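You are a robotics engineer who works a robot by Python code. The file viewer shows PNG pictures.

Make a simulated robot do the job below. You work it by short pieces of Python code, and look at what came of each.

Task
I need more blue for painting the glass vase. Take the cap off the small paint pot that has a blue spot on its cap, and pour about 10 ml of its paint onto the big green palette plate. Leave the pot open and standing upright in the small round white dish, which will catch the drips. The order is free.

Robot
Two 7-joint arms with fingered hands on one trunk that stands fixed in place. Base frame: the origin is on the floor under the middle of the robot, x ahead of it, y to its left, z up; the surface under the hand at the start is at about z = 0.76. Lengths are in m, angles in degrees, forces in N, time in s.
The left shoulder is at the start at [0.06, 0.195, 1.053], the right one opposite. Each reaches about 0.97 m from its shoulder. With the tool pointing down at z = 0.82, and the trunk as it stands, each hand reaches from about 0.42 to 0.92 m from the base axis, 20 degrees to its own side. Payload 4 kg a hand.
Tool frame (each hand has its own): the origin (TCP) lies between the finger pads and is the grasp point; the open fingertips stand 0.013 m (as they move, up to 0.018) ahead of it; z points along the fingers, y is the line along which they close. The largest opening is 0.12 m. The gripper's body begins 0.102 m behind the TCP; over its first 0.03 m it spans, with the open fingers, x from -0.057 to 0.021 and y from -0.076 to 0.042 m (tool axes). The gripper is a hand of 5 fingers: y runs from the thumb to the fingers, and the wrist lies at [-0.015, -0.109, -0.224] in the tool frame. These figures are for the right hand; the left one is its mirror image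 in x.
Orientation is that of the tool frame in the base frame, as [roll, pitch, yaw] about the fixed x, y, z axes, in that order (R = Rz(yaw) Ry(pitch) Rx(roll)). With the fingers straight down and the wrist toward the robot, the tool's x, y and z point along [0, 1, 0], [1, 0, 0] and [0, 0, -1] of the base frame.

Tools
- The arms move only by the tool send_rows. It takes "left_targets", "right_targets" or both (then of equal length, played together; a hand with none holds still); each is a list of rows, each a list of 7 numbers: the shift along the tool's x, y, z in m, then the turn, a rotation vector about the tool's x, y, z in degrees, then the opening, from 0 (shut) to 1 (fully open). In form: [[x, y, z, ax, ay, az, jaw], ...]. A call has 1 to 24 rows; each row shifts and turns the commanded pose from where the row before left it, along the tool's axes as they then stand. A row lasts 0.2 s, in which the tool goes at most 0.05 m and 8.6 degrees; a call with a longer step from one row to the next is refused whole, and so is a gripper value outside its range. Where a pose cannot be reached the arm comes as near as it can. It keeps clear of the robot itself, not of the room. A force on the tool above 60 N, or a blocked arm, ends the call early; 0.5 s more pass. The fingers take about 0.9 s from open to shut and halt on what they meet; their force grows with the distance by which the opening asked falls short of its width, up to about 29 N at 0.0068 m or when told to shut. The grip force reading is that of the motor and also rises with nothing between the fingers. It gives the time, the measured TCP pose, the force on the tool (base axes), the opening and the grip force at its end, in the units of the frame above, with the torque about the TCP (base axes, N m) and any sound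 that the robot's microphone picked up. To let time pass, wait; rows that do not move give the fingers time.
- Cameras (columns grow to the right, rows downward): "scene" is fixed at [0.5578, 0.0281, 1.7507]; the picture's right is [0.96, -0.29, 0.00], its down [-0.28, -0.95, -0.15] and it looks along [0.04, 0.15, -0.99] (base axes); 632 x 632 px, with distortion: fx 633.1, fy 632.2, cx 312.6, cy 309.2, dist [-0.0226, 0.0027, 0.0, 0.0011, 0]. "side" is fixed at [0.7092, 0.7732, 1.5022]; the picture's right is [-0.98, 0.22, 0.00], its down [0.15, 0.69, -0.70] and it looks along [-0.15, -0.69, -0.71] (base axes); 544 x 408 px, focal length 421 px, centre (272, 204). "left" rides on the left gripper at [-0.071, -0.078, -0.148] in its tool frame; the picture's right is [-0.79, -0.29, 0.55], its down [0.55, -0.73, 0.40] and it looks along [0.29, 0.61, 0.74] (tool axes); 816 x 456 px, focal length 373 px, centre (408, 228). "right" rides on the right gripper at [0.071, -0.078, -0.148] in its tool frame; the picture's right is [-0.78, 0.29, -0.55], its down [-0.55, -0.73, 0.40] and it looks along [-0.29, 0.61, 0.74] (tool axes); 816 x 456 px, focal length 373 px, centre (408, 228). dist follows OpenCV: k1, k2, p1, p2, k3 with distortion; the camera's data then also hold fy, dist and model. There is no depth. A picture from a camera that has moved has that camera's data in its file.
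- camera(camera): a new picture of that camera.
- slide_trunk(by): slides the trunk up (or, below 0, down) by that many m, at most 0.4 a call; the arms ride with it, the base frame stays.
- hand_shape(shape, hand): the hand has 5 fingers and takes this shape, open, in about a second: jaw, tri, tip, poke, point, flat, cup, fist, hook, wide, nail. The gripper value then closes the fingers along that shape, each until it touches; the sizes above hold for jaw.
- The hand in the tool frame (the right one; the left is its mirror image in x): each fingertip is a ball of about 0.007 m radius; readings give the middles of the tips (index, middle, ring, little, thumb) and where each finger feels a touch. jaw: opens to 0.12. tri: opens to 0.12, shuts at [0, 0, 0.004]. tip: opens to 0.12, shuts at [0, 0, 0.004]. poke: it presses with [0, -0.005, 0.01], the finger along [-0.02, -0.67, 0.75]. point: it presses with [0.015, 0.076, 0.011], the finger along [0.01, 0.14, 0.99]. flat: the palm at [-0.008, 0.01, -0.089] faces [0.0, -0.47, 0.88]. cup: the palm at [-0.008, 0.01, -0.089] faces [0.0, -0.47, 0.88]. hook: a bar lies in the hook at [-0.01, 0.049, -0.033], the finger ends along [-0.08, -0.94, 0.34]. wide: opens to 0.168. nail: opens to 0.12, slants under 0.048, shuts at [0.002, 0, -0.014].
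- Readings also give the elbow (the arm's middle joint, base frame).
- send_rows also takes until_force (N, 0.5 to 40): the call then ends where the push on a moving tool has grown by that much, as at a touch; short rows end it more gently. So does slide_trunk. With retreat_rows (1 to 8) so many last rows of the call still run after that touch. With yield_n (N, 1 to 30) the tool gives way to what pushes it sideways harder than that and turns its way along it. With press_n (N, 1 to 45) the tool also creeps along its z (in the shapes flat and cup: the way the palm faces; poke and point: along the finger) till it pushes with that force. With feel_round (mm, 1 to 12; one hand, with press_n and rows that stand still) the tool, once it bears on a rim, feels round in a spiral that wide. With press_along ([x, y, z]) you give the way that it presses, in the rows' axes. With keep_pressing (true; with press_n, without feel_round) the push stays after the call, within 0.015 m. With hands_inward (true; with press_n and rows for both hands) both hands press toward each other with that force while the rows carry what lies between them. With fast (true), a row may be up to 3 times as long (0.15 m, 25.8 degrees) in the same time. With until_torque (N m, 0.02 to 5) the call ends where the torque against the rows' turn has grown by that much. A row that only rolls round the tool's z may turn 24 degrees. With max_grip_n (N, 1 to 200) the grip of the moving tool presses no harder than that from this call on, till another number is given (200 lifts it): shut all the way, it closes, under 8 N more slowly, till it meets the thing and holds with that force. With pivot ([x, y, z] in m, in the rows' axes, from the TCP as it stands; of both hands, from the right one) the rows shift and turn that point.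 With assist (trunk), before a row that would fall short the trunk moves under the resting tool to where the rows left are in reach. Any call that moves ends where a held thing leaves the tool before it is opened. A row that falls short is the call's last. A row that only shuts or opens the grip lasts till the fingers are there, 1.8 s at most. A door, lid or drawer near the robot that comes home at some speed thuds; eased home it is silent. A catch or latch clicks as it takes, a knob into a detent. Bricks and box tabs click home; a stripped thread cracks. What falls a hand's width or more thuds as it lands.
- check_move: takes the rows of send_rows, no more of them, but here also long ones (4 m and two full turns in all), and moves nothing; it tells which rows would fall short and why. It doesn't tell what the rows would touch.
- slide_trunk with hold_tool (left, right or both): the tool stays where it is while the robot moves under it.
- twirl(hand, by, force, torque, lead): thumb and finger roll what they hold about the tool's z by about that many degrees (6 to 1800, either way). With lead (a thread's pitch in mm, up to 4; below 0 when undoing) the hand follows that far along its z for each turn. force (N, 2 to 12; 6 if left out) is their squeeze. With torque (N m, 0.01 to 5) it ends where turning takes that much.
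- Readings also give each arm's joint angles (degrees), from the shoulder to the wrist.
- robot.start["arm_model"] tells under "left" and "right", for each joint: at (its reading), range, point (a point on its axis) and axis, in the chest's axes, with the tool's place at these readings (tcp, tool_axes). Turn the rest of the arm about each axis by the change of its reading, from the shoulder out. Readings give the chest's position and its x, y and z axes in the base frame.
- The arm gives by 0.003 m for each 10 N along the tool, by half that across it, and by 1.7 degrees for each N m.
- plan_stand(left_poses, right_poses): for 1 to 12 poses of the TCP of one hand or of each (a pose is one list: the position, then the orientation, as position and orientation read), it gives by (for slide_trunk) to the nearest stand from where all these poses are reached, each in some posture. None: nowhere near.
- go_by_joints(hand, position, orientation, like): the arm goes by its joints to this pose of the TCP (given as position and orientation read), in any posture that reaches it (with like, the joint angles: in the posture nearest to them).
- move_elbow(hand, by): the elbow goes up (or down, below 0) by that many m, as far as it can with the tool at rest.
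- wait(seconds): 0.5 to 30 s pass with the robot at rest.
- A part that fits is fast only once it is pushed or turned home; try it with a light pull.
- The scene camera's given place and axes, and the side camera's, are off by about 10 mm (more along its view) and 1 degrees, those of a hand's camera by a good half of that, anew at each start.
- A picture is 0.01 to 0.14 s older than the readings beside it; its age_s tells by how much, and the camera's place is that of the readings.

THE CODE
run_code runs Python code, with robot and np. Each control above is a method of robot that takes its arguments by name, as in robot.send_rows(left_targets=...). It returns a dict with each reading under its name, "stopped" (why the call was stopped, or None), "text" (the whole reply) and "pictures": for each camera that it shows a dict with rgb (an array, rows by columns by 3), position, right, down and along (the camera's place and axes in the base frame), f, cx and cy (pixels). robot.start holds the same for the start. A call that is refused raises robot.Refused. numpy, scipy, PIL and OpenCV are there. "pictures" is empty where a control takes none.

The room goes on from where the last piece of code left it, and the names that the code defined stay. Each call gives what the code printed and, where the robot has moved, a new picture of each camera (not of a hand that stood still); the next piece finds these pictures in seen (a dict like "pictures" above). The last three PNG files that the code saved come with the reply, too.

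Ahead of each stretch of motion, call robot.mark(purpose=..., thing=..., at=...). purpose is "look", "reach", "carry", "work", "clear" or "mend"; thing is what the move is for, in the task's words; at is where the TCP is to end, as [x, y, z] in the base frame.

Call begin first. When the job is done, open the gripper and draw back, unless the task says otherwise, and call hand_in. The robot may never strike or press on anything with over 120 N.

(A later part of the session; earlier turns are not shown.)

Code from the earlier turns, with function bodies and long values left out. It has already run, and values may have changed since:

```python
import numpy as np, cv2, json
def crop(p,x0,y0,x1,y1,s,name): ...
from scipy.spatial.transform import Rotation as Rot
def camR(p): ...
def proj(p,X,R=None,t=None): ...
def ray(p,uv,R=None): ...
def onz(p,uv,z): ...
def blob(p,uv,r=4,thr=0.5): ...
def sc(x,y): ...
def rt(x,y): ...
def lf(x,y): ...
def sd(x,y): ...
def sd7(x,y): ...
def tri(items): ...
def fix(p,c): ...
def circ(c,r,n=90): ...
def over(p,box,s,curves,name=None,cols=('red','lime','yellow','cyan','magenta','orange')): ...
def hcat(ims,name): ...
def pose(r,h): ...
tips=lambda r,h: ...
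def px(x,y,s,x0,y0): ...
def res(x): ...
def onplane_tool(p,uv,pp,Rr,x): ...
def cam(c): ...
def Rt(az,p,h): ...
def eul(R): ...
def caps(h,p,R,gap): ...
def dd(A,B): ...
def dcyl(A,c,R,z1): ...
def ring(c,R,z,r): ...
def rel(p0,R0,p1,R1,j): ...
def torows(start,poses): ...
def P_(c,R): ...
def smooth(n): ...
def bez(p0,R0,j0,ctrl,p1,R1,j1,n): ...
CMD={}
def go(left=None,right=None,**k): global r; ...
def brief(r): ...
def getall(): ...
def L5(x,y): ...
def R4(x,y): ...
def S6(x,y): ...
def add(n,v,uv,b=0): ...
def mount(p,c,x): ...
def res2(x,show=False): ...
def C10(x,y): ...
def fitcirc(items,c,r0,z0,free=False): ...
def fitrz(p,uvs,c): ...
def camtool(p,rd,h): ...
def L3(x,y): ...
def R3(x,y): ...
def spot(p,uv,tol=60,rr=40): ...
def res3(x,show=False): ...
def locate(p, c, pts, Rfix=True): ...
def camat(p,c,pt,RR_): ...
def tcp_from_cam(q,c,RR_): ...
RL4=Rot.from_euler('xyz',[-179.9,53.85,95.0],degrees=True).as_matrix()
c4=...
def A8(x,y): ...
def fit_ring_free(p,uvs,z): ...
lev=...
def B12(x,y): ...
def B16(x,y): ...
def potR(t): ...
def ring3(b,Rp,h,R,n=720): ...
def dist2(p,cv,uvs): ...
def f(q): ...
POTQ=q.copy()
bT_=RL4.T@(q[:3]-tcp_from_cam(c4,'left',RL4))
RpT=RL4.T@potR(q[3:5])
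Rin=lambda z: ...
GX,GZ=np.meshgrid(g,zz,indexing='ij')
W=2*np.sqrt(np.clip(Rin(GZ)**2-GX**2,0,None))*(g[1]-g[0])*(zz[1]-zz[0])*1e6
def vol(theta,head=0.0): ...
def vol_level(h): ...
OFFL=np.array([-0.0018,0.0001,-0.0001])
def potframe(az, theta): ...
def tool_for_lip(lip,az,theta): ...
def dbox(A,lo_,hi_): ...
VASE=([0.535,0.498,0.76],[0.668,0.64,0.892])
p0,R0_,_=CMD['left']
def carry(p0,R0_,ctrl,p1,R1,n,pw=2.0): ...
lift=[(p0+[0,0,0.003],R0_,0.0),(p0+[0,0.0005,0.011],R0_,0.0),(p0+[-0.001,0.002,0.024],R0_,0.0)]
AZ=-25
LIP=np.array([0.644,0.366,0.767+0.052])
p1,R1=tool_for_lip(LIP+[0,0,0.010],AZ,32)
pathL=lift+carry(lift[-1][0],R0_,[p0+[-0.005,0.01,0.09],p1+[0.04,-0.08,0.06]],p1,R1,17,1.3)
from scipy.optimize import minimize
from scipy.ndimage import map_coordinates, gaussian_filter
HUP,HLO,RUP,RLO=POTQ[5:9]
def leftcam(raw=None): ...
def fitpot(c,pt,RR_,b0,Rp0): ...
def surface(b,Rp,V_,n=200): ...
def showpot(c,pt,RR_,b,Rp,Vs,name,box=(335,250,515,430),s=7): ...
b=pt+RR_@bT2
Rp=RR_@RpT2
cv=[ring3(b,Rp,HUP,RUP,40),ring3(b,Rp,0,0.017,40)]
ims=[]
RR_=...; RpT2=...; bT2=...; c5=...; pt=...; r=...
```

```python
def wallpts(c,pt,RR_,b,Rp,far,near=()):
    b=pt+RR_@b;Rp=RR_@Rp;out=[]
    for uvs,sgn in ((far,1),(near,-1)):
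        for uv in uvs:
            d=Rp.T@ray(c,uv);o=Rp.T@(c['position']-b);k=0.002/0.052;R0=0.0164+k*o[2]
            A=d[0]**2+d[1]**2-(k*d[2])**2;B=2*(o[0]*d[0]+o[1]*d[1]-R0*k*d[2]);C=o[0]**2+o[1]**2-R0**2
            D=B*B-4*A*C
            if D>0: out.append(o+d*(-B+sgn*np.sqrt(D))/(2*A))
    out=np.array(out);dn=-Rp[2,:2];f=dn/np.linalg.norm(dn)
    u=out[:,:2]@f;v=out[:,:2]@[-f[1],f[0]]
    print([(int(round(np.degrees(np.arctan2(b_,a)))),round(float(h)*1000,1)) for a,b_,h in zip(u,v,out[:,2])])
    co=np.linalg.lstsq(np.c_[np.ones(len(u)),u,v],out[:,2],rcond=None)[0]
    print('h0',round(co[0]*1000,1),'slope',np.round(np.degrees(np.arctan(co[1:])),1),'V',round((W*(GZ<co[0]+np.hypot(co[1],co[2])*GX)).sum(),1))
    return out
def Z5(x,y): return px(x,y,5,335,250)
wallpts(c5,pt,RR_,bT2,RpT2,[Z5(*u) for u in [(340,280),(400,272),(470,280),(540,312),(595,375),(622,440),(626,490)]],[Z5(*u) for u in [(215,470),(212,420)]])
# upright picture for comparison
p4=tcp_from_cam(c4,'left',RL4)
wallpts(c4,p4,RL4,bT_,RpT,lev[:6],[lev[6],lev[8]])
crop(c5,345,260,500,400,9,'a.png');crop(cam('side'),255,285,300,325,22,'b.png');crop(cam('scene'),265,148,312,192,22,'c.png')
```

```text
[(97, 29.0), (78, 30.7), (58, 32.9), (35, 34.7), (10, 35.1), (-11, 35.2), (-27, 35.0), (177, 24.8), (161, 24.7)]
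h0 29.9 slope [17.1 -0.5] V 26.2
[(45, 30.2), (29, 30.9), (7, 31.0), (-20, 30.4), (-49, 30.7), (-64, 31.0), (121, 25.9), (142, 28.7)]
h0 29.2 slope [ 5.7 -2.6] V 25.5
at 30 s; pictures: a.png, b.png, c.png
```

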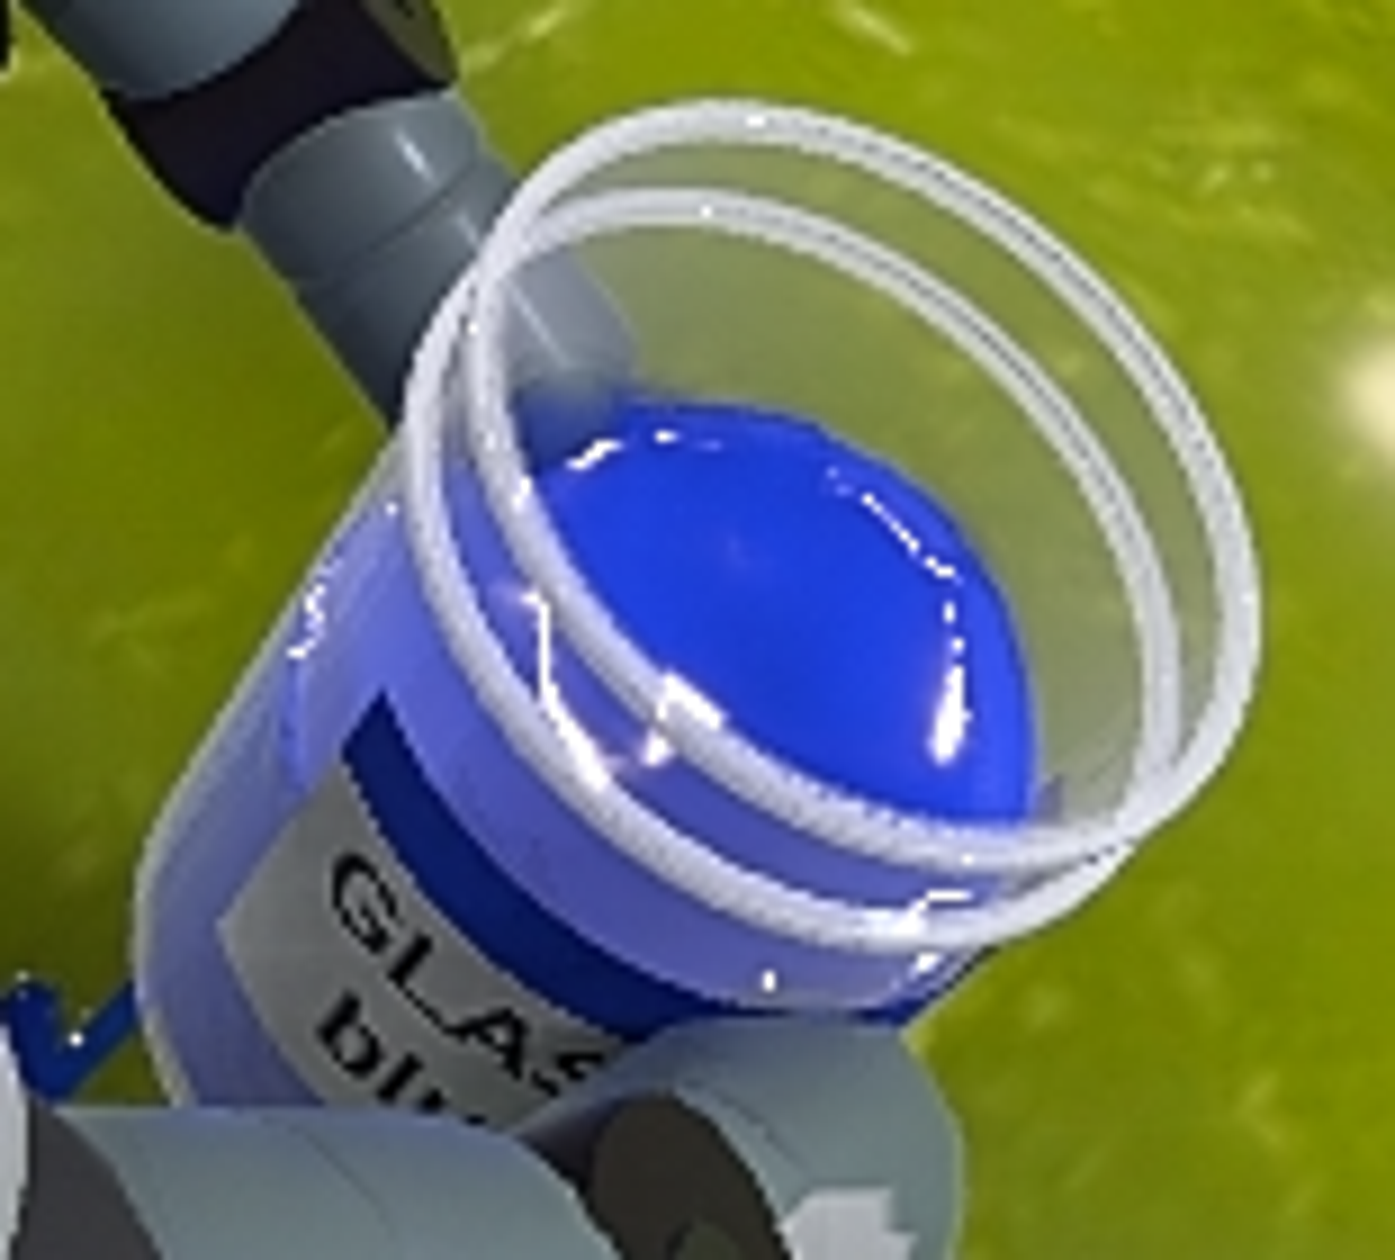

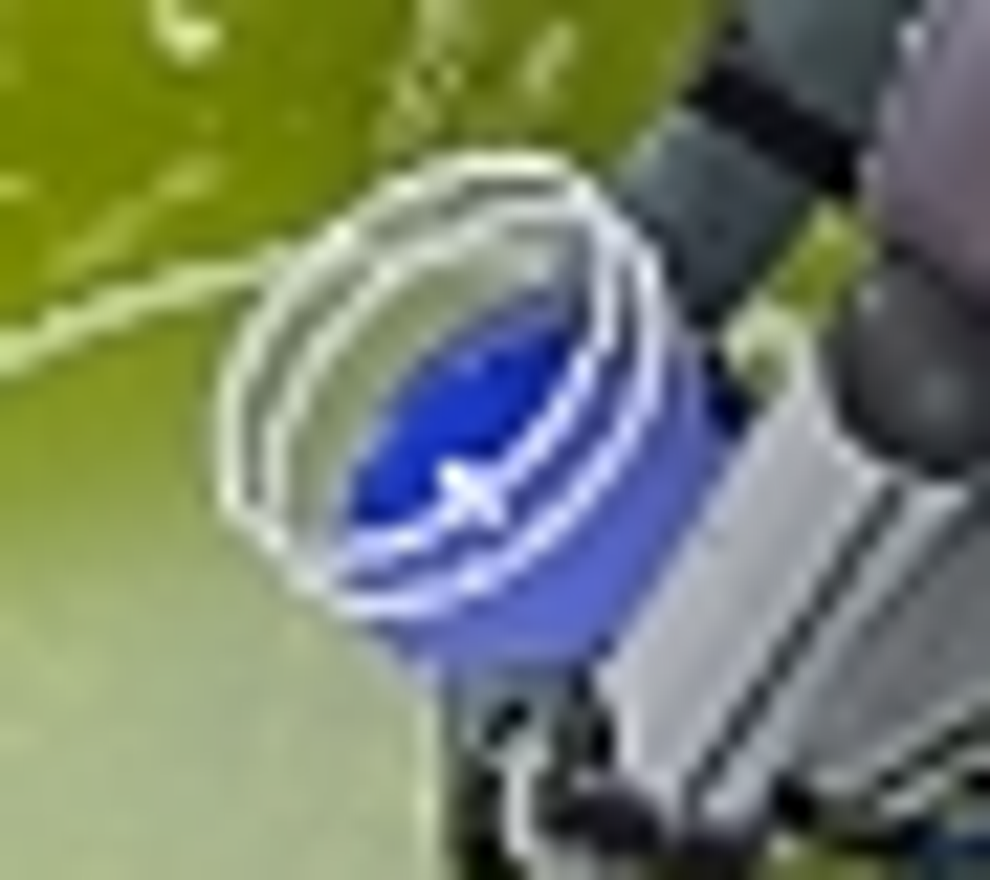

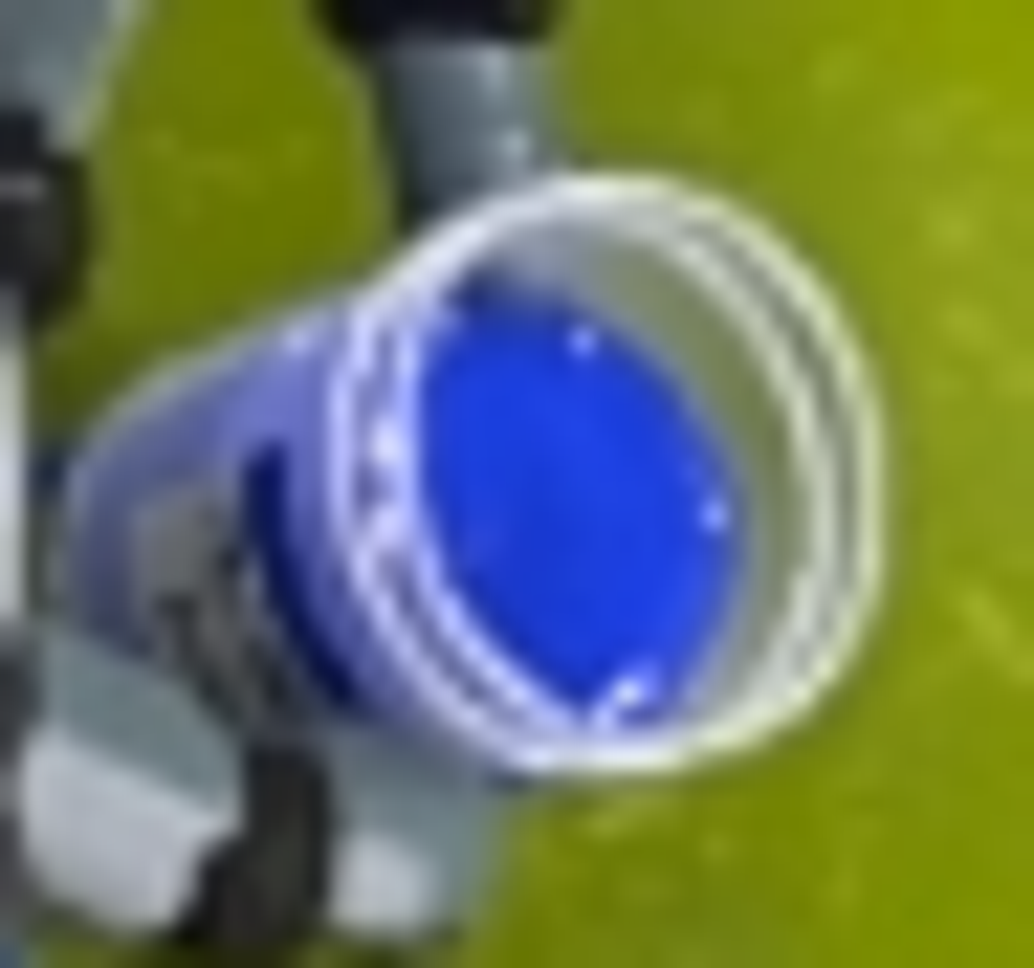

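```python
W0=[]
for i in range(2):
    r=robot.wait(seconds=8);W0.append(r['left_mean force']);print(r['time'],r['left_mean force'],r['right_mean force'])
c5,pt,RR_=leftcam();bT2,RpT2=fitpot(c5,pt,RR_,bT2,RpT2);showpot(c5,pt,RR_,bT2,RpT2,[26],'a.png',s=5)
POSE_W=CMD['left']
```

```text
37.6 [0.0, 0.04, -0.22] [-0.08, -0.07, -0.03]
45.6 [0.06, 0.1, -0.28] [-0.09, 0.06, -0.07]
moved [0. 0. 0.] [-0.03 -0.  ] tilt 35.83 az -26.8
at 46 s; pictures: scene, side, a.png
```

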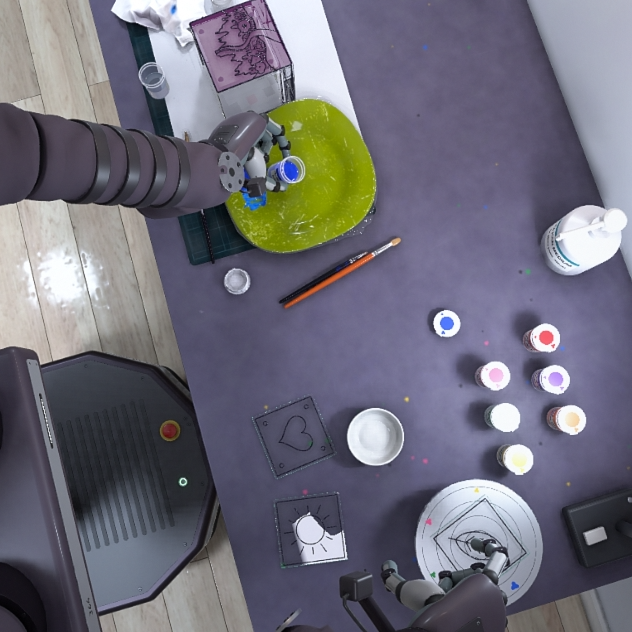

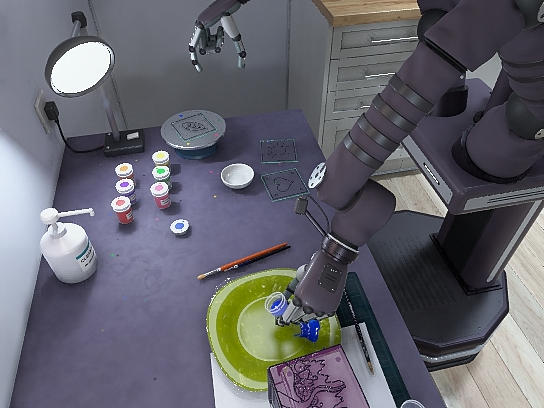

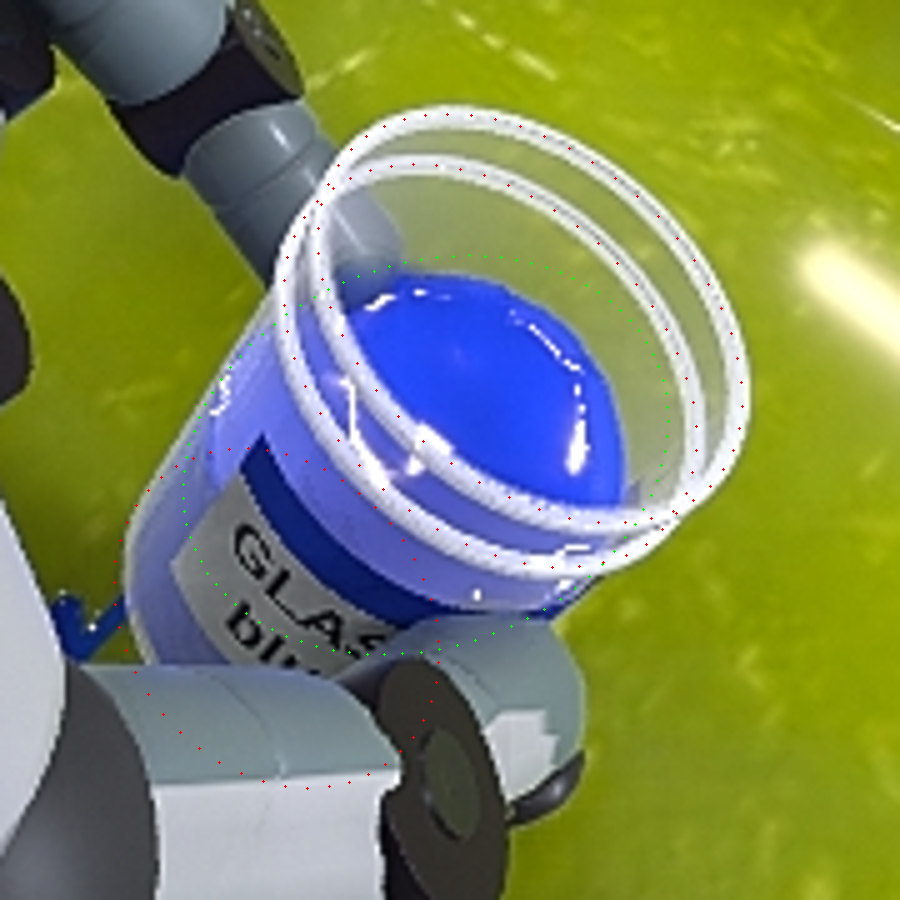

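```python
bT_,RpT=bT2.copy(),RpT2.copy()
TH=35.8;LZ=None
def lipnow():
    p,R,_=CMD['left'];Rp=R@RpT;dn=-Rp[2,:2];dn/=np.linalg.norm(dn)
    return p+OFFL+R@bT_+Rp@np.r_[dn*0.0195,0.052]
print(lipnow())
SIDE=np.array([-np.sin(np.radians(-26.8)),np.cos(np.radians(-26.8)),0])
def tip_by(dth,lip1,n,hold=0):
    p0,R0_,_=CMD['left'];l0=lipnow();ps=[]
    for u in smooth(n):
        dR=Rot.from_rotvec(SIDE*np.radians(dth*u)).as_matrix();l=l0+(np.array(lip1)-l0)*u
        ps.append((l+dR@(p0+OFFL-l0)-OFFL,dR@R0_,0.0))
    return ps+[ps[-1]]*hold
LIP=np.array([0.642,0.368,0.808])
ps=tip_by(22,LIP,8,hold=5)
robot.mark(purpose='work',thing='pour blue paint onto the green palette plate',at=list(map(float,ps[-1][0])))
go(ps);print(r['time'],r['left_joint angles'],r['left_contact_force'])
c5,pt,RR_=leftcam();bT2,RpT2=fitpot(c5,pt,RR_,bT2,RpT2);showpot(c5,pt,RR_,bT2,RpT2,[26],'a.png',s=6)
```

```text
[0.64339149 0.36392807 0.82907691]
left err mm [-4.8  1.8  1.7] deg [-0.14  0.1   0.22]
48.7 [-7.8, 37.1, -29.2, 96.8, 111.4, -29.2, -74.8] [-0.1, 0.7, -0.2]
moved [-0.4  0.2  0.1] [-0.4  -0.28] tilt 57.33 az -26.7
at 49 s; pictures: scene, left, side, a.png
```

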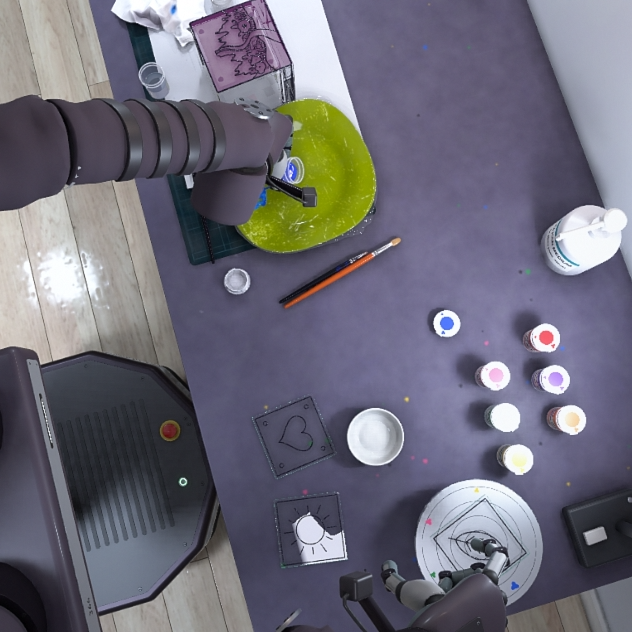

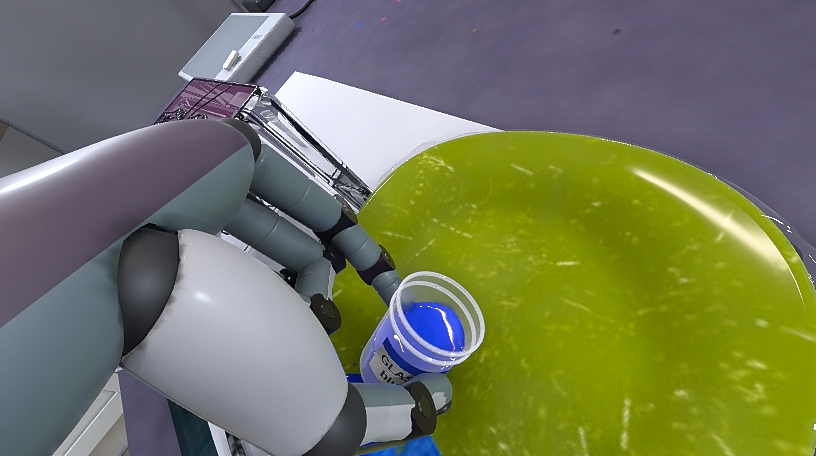

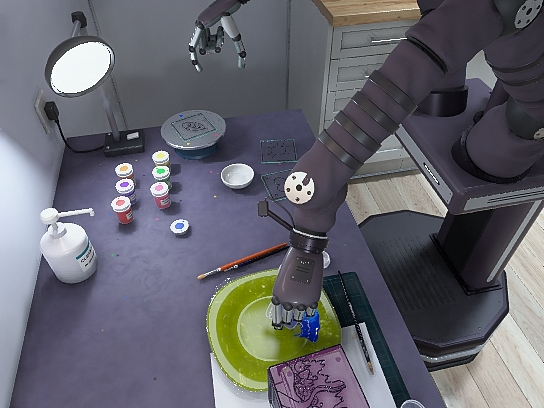

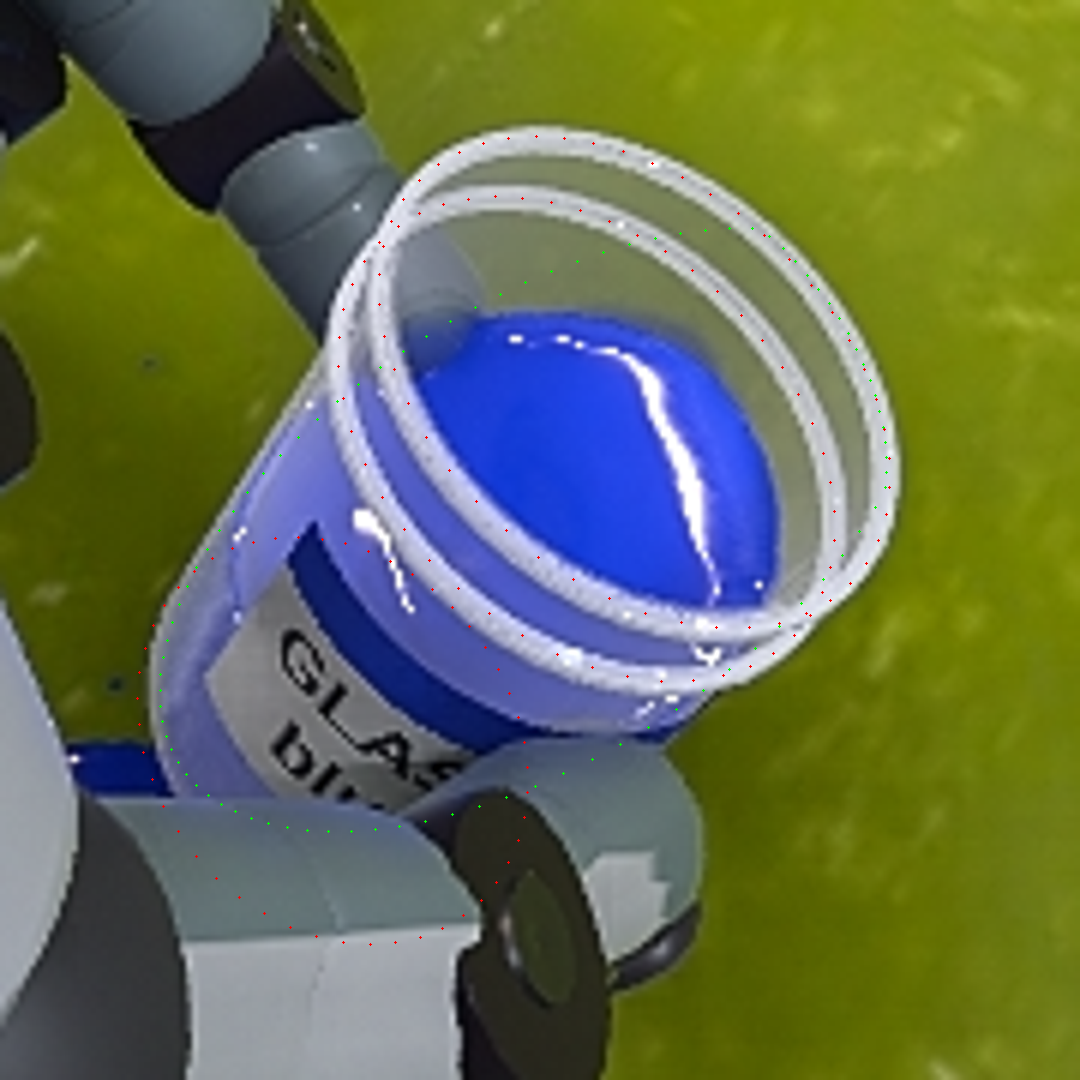

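```python
def Z6(x,y): return px(x,y,6,335,250)
wallpts(c5,pt,RR_,bT2,RpT2,[Z6(*u) for u in [(410,330),(490,315),(580,312),(680,340),(745,410),(778,490),(778,570)]],[Z6(*u) for u in [(238,610),(228,560)]])
for d in (30,45,60): print(d,robot.check_move(left_targets=torows(CMD['left'][:2],tip_by(d,[0.642,0.368,0.80],10)))['text'][:300].split('\n')[0])
r=robot.wait(seconds=2)
c5,pt,RR_=leftcam();showpot(c5,pt,RR_,bT2,RpT2,[],'a.png',s=6)
```

```text
[(97, 29.8), (77, 32.2), (58, 35.8), (34, 39.3), (11, 39.9), (-10, 39.7), (-30, 38.7), (180, 20.2), (165, 19.4)]
h0 29.7 slope [30.5  2.3] V 26.0
30 every row is in reach
45 every row is in reach
60 every row is in reach
at 51 s; pictures: scene, side, a.png
```

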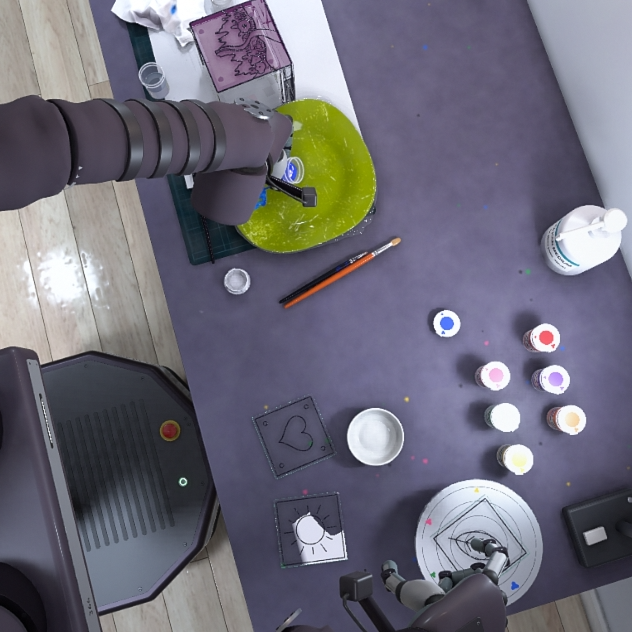

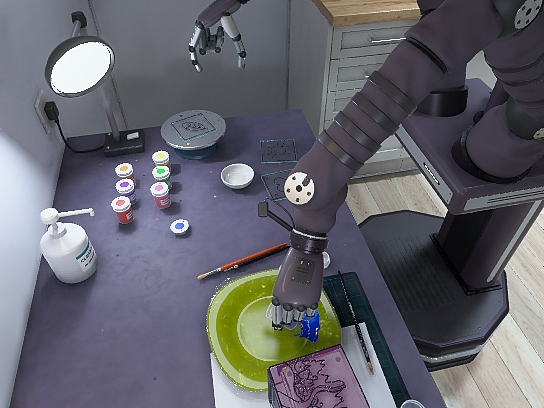

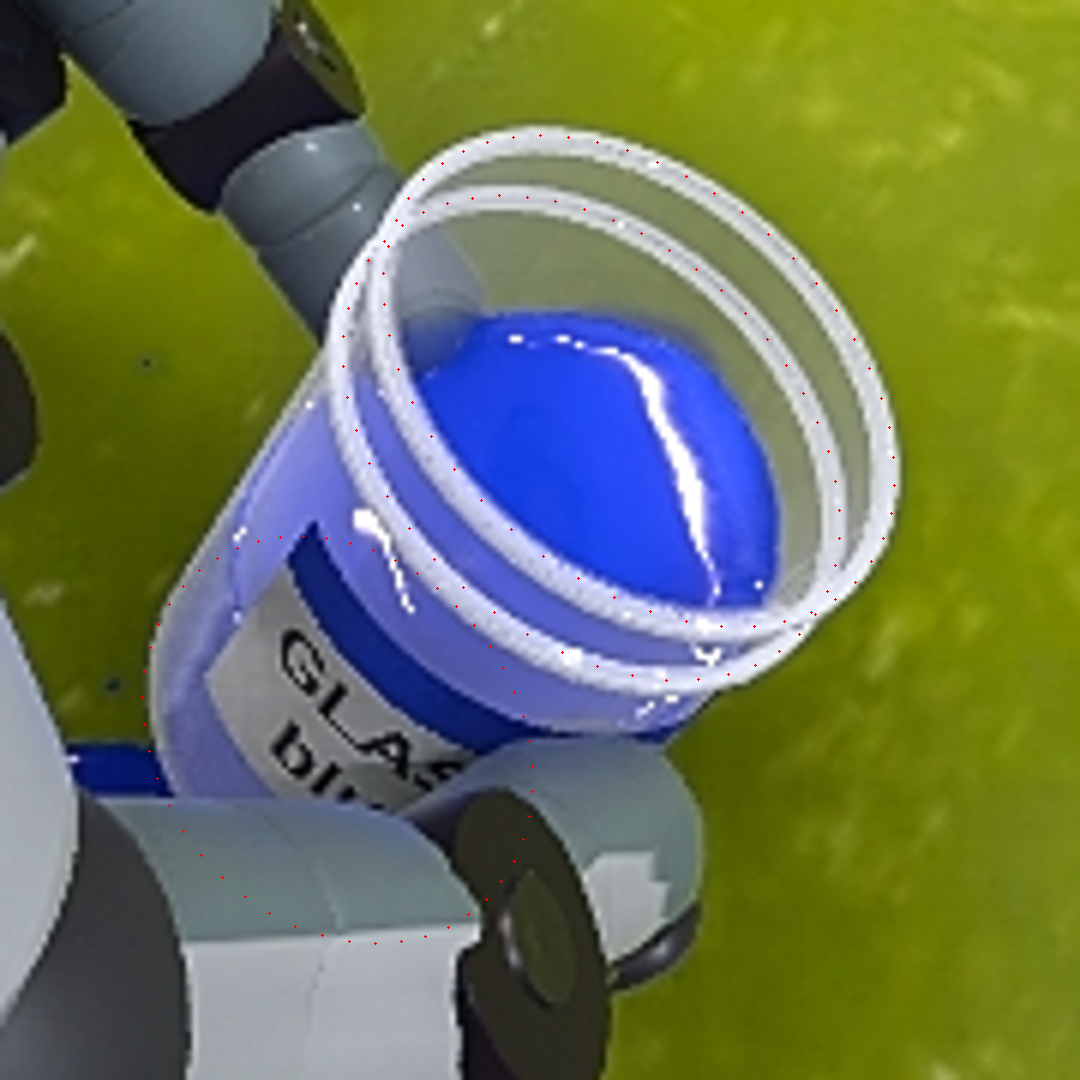

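```python
def look(name='a.png',box=(335,250,535,456),s=6):
    global c5,pt,RR_,bT2,RpT2
    c5,pt,RR_=leftcam();bT2,RpT2=fitpot(c5,pt,RR_,bT2,RpT2);crop(c5,*box,s,name);print('t',r['time'],r['left_joint angles'])
go(tip_by(15,[0.642,0.368,0.802],8,hold=5));look()
```

```text
left err mm [-1.7  0.9  0.5] deg [ 0.21 -0.19 -0.  ]
moved [ 0.6 -0.7 -0. ] [-0.62  0.51] tilt 71.63 az -26.5
t 54.1 [-6.3, 42.5, -24.8, 86.4, 119.7, -45.7, -91.6]
at 54 s; pictures: scene, left, side, a.png
```

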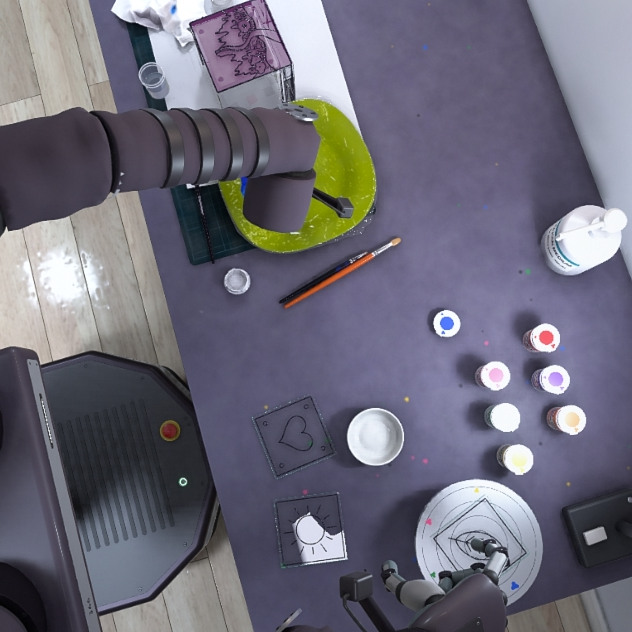

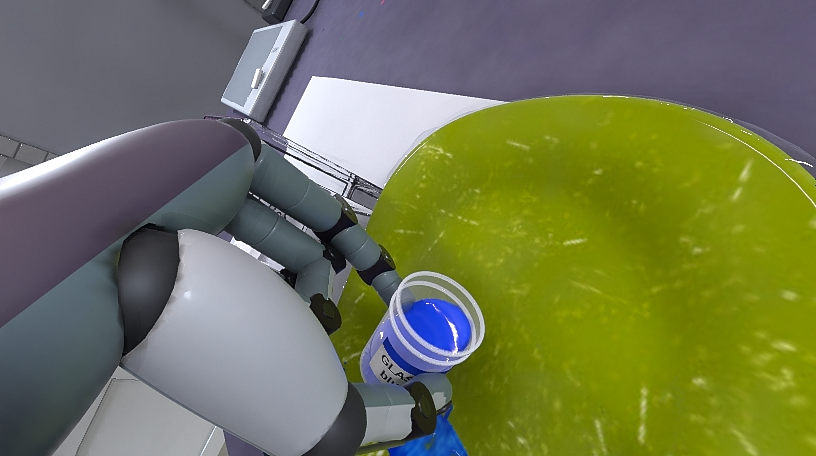

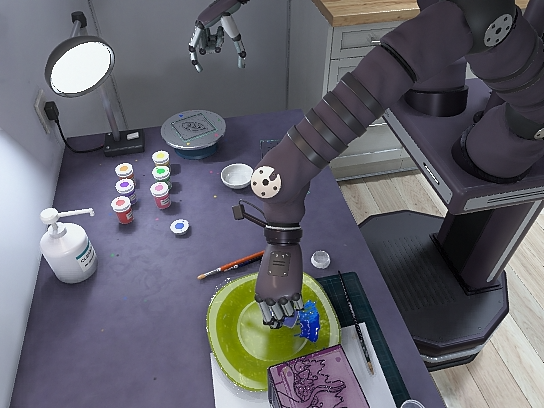

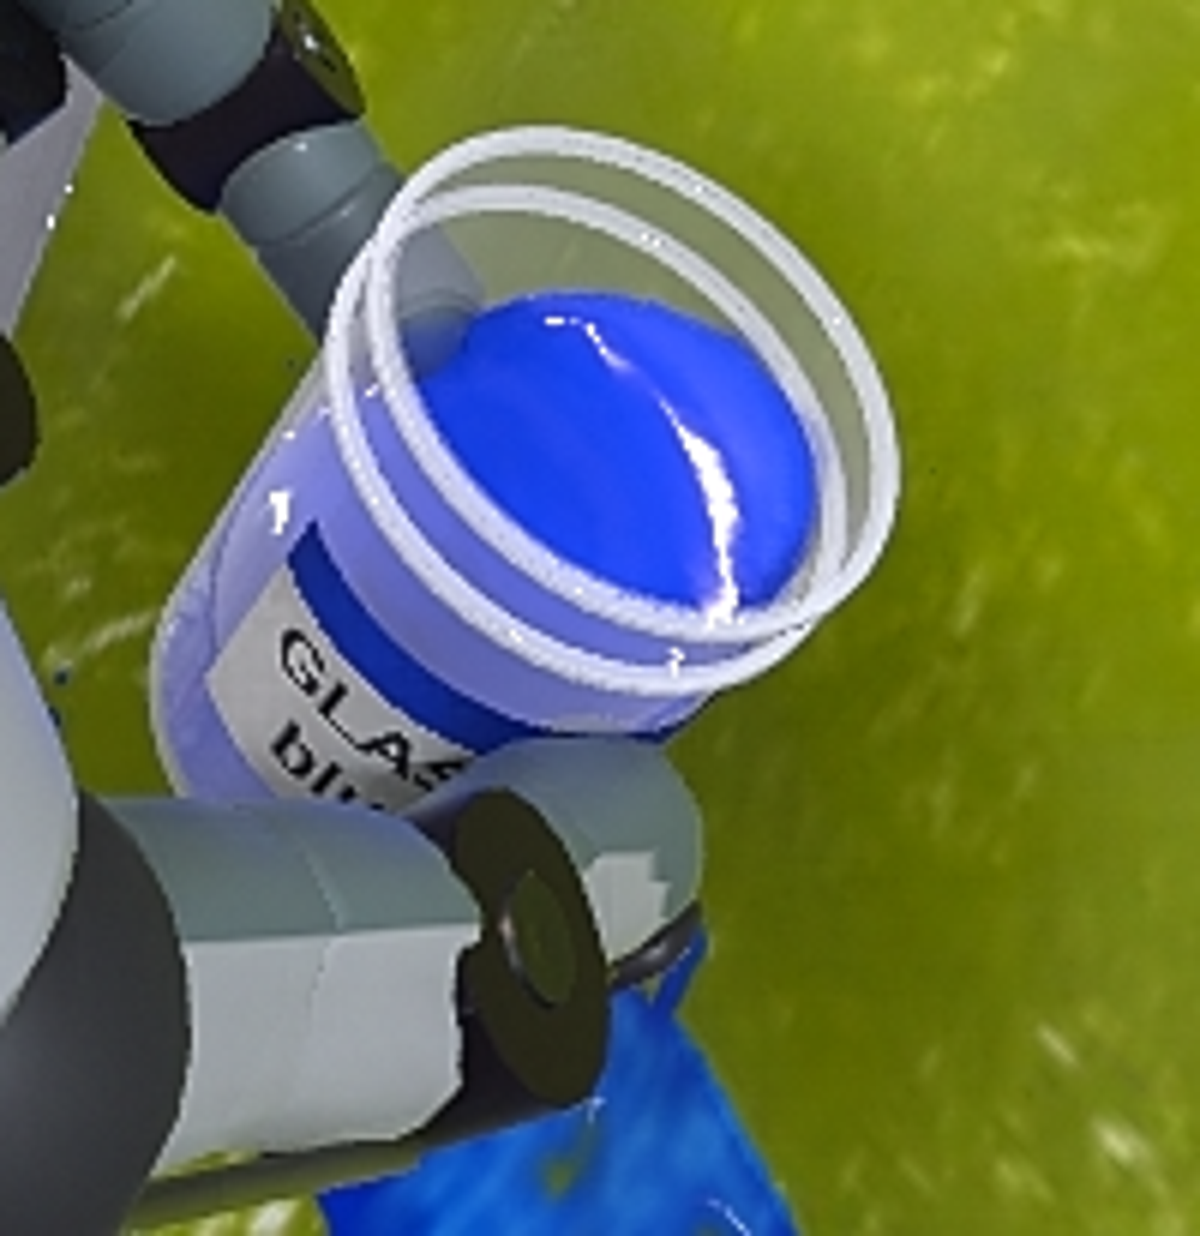

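```python
go(tip_by(13,[0.642,0.368,0.801],8,hold=5));look()
```

```text
left err mm [-2.1  2.6  0.7] deg [ 0.18 -0.06  0.07]
moved [-0.7 -0.2  0.5] [-0.6  -0.12] tilt 84.13 az -26.5
t 57.2 [-7.1, 49.4, -25.0, 75.8, 124.6, -58.8, -103.6]
at 57 s; pictures: scene, left, side, a.png
```

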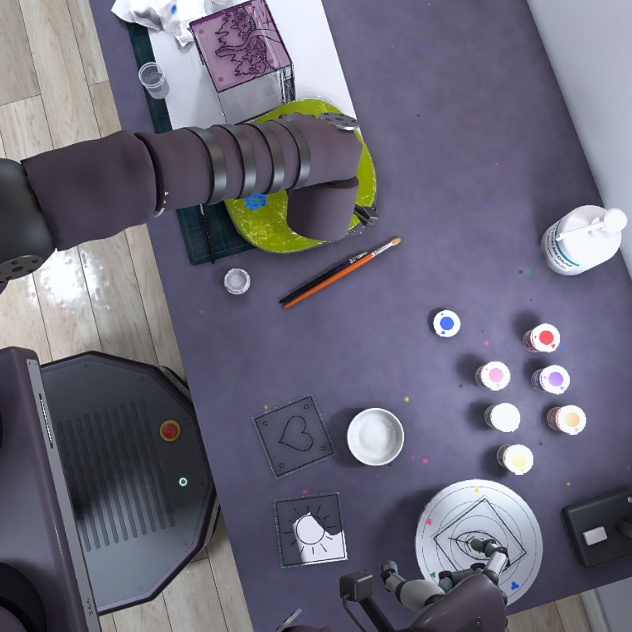

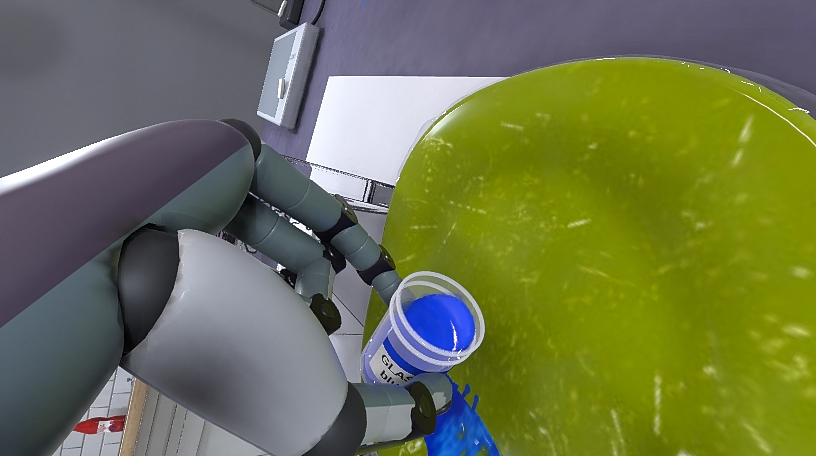

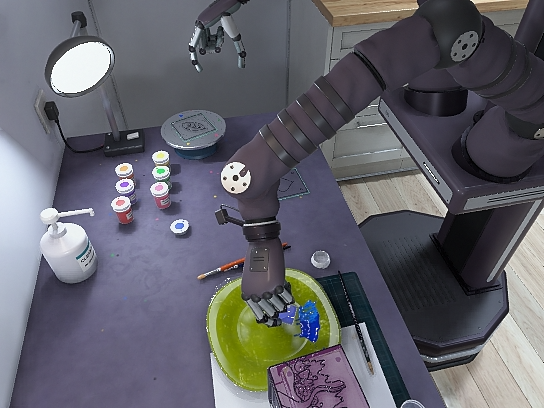

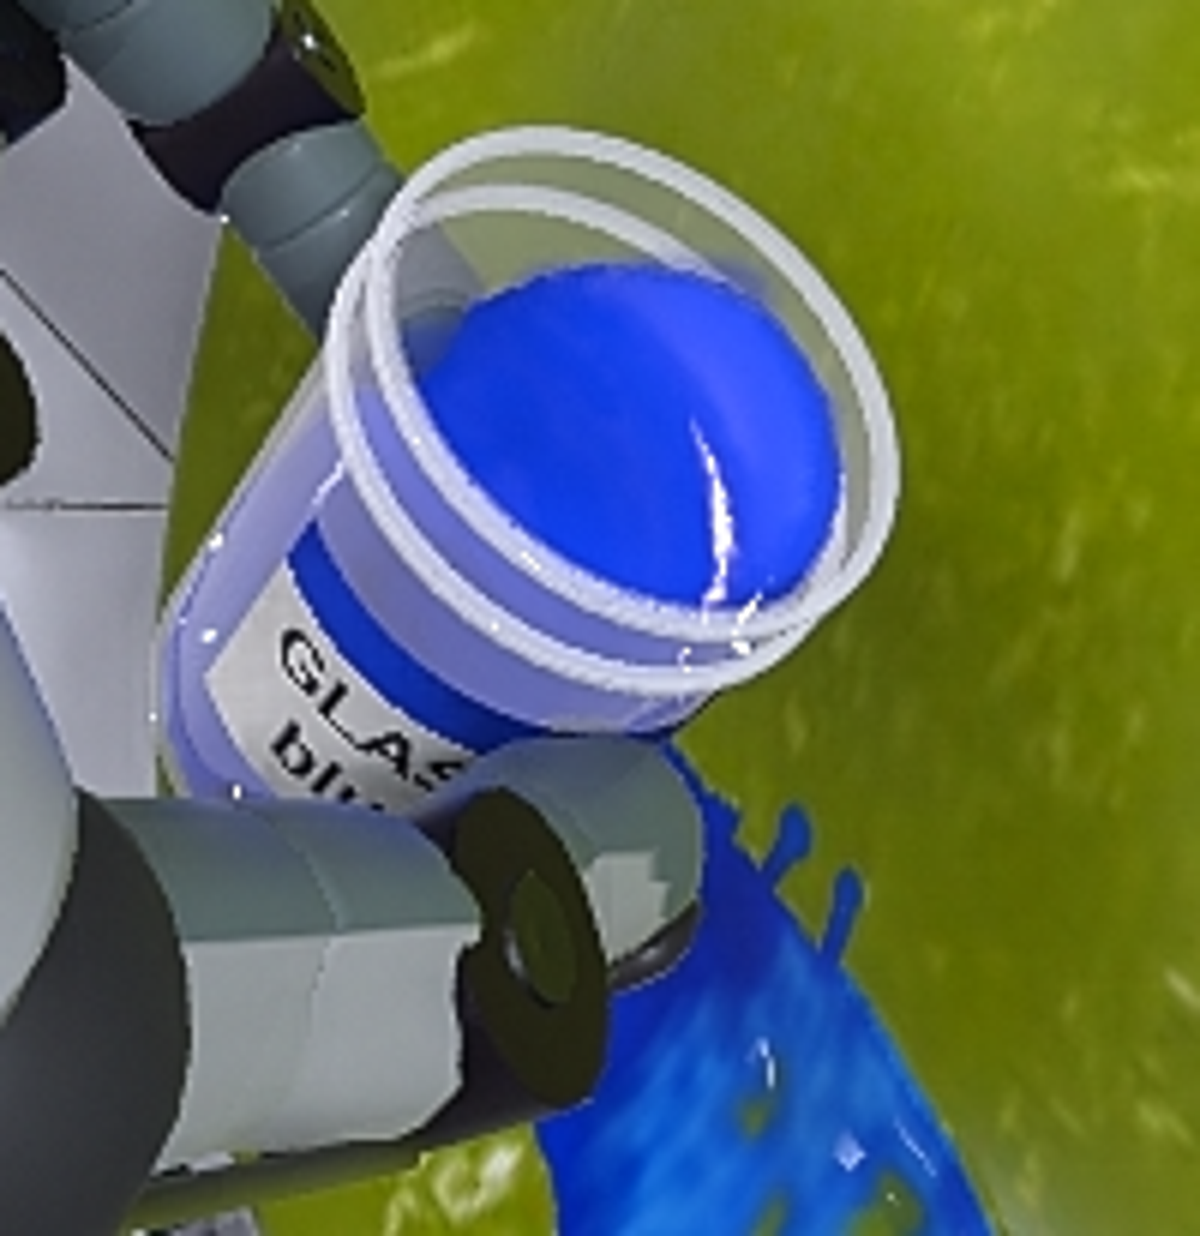

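```python
for d in (40,55): print(d,robot.check_move(left_targets=torows(CMD['left'][:2],tip_by(d,[0.642,0.368,0.80],10)))['text'][:400].split('\n')[0])
go(tip_by(10,[0.642,0.368,0.801],7,hold=6));look()
```

```text
40 every row is in reach
55 left hand would fall short: row 8, 9 (row 8: joint 4 at its end (1 is at the shoulder); short by 0.002 m and 4.0 degrees; the last pose is in reach with the trunk moved by -0.15 m; with assist the robot looks for a place from which the rows are in reach)
left err mm [-1.7  1.   0.1] deg [0.22 0.04 0.18]
moved [ 0.2  0.6 -0.3] [-0.27 -0.6 ] tilt 93.94 az -26.9
t 59.9 [-7.0, 56.2, -25.0, 65.7, 126.1, -69.3, -112.0]
at 60 s; pictures: scene, left, side, a.png
```

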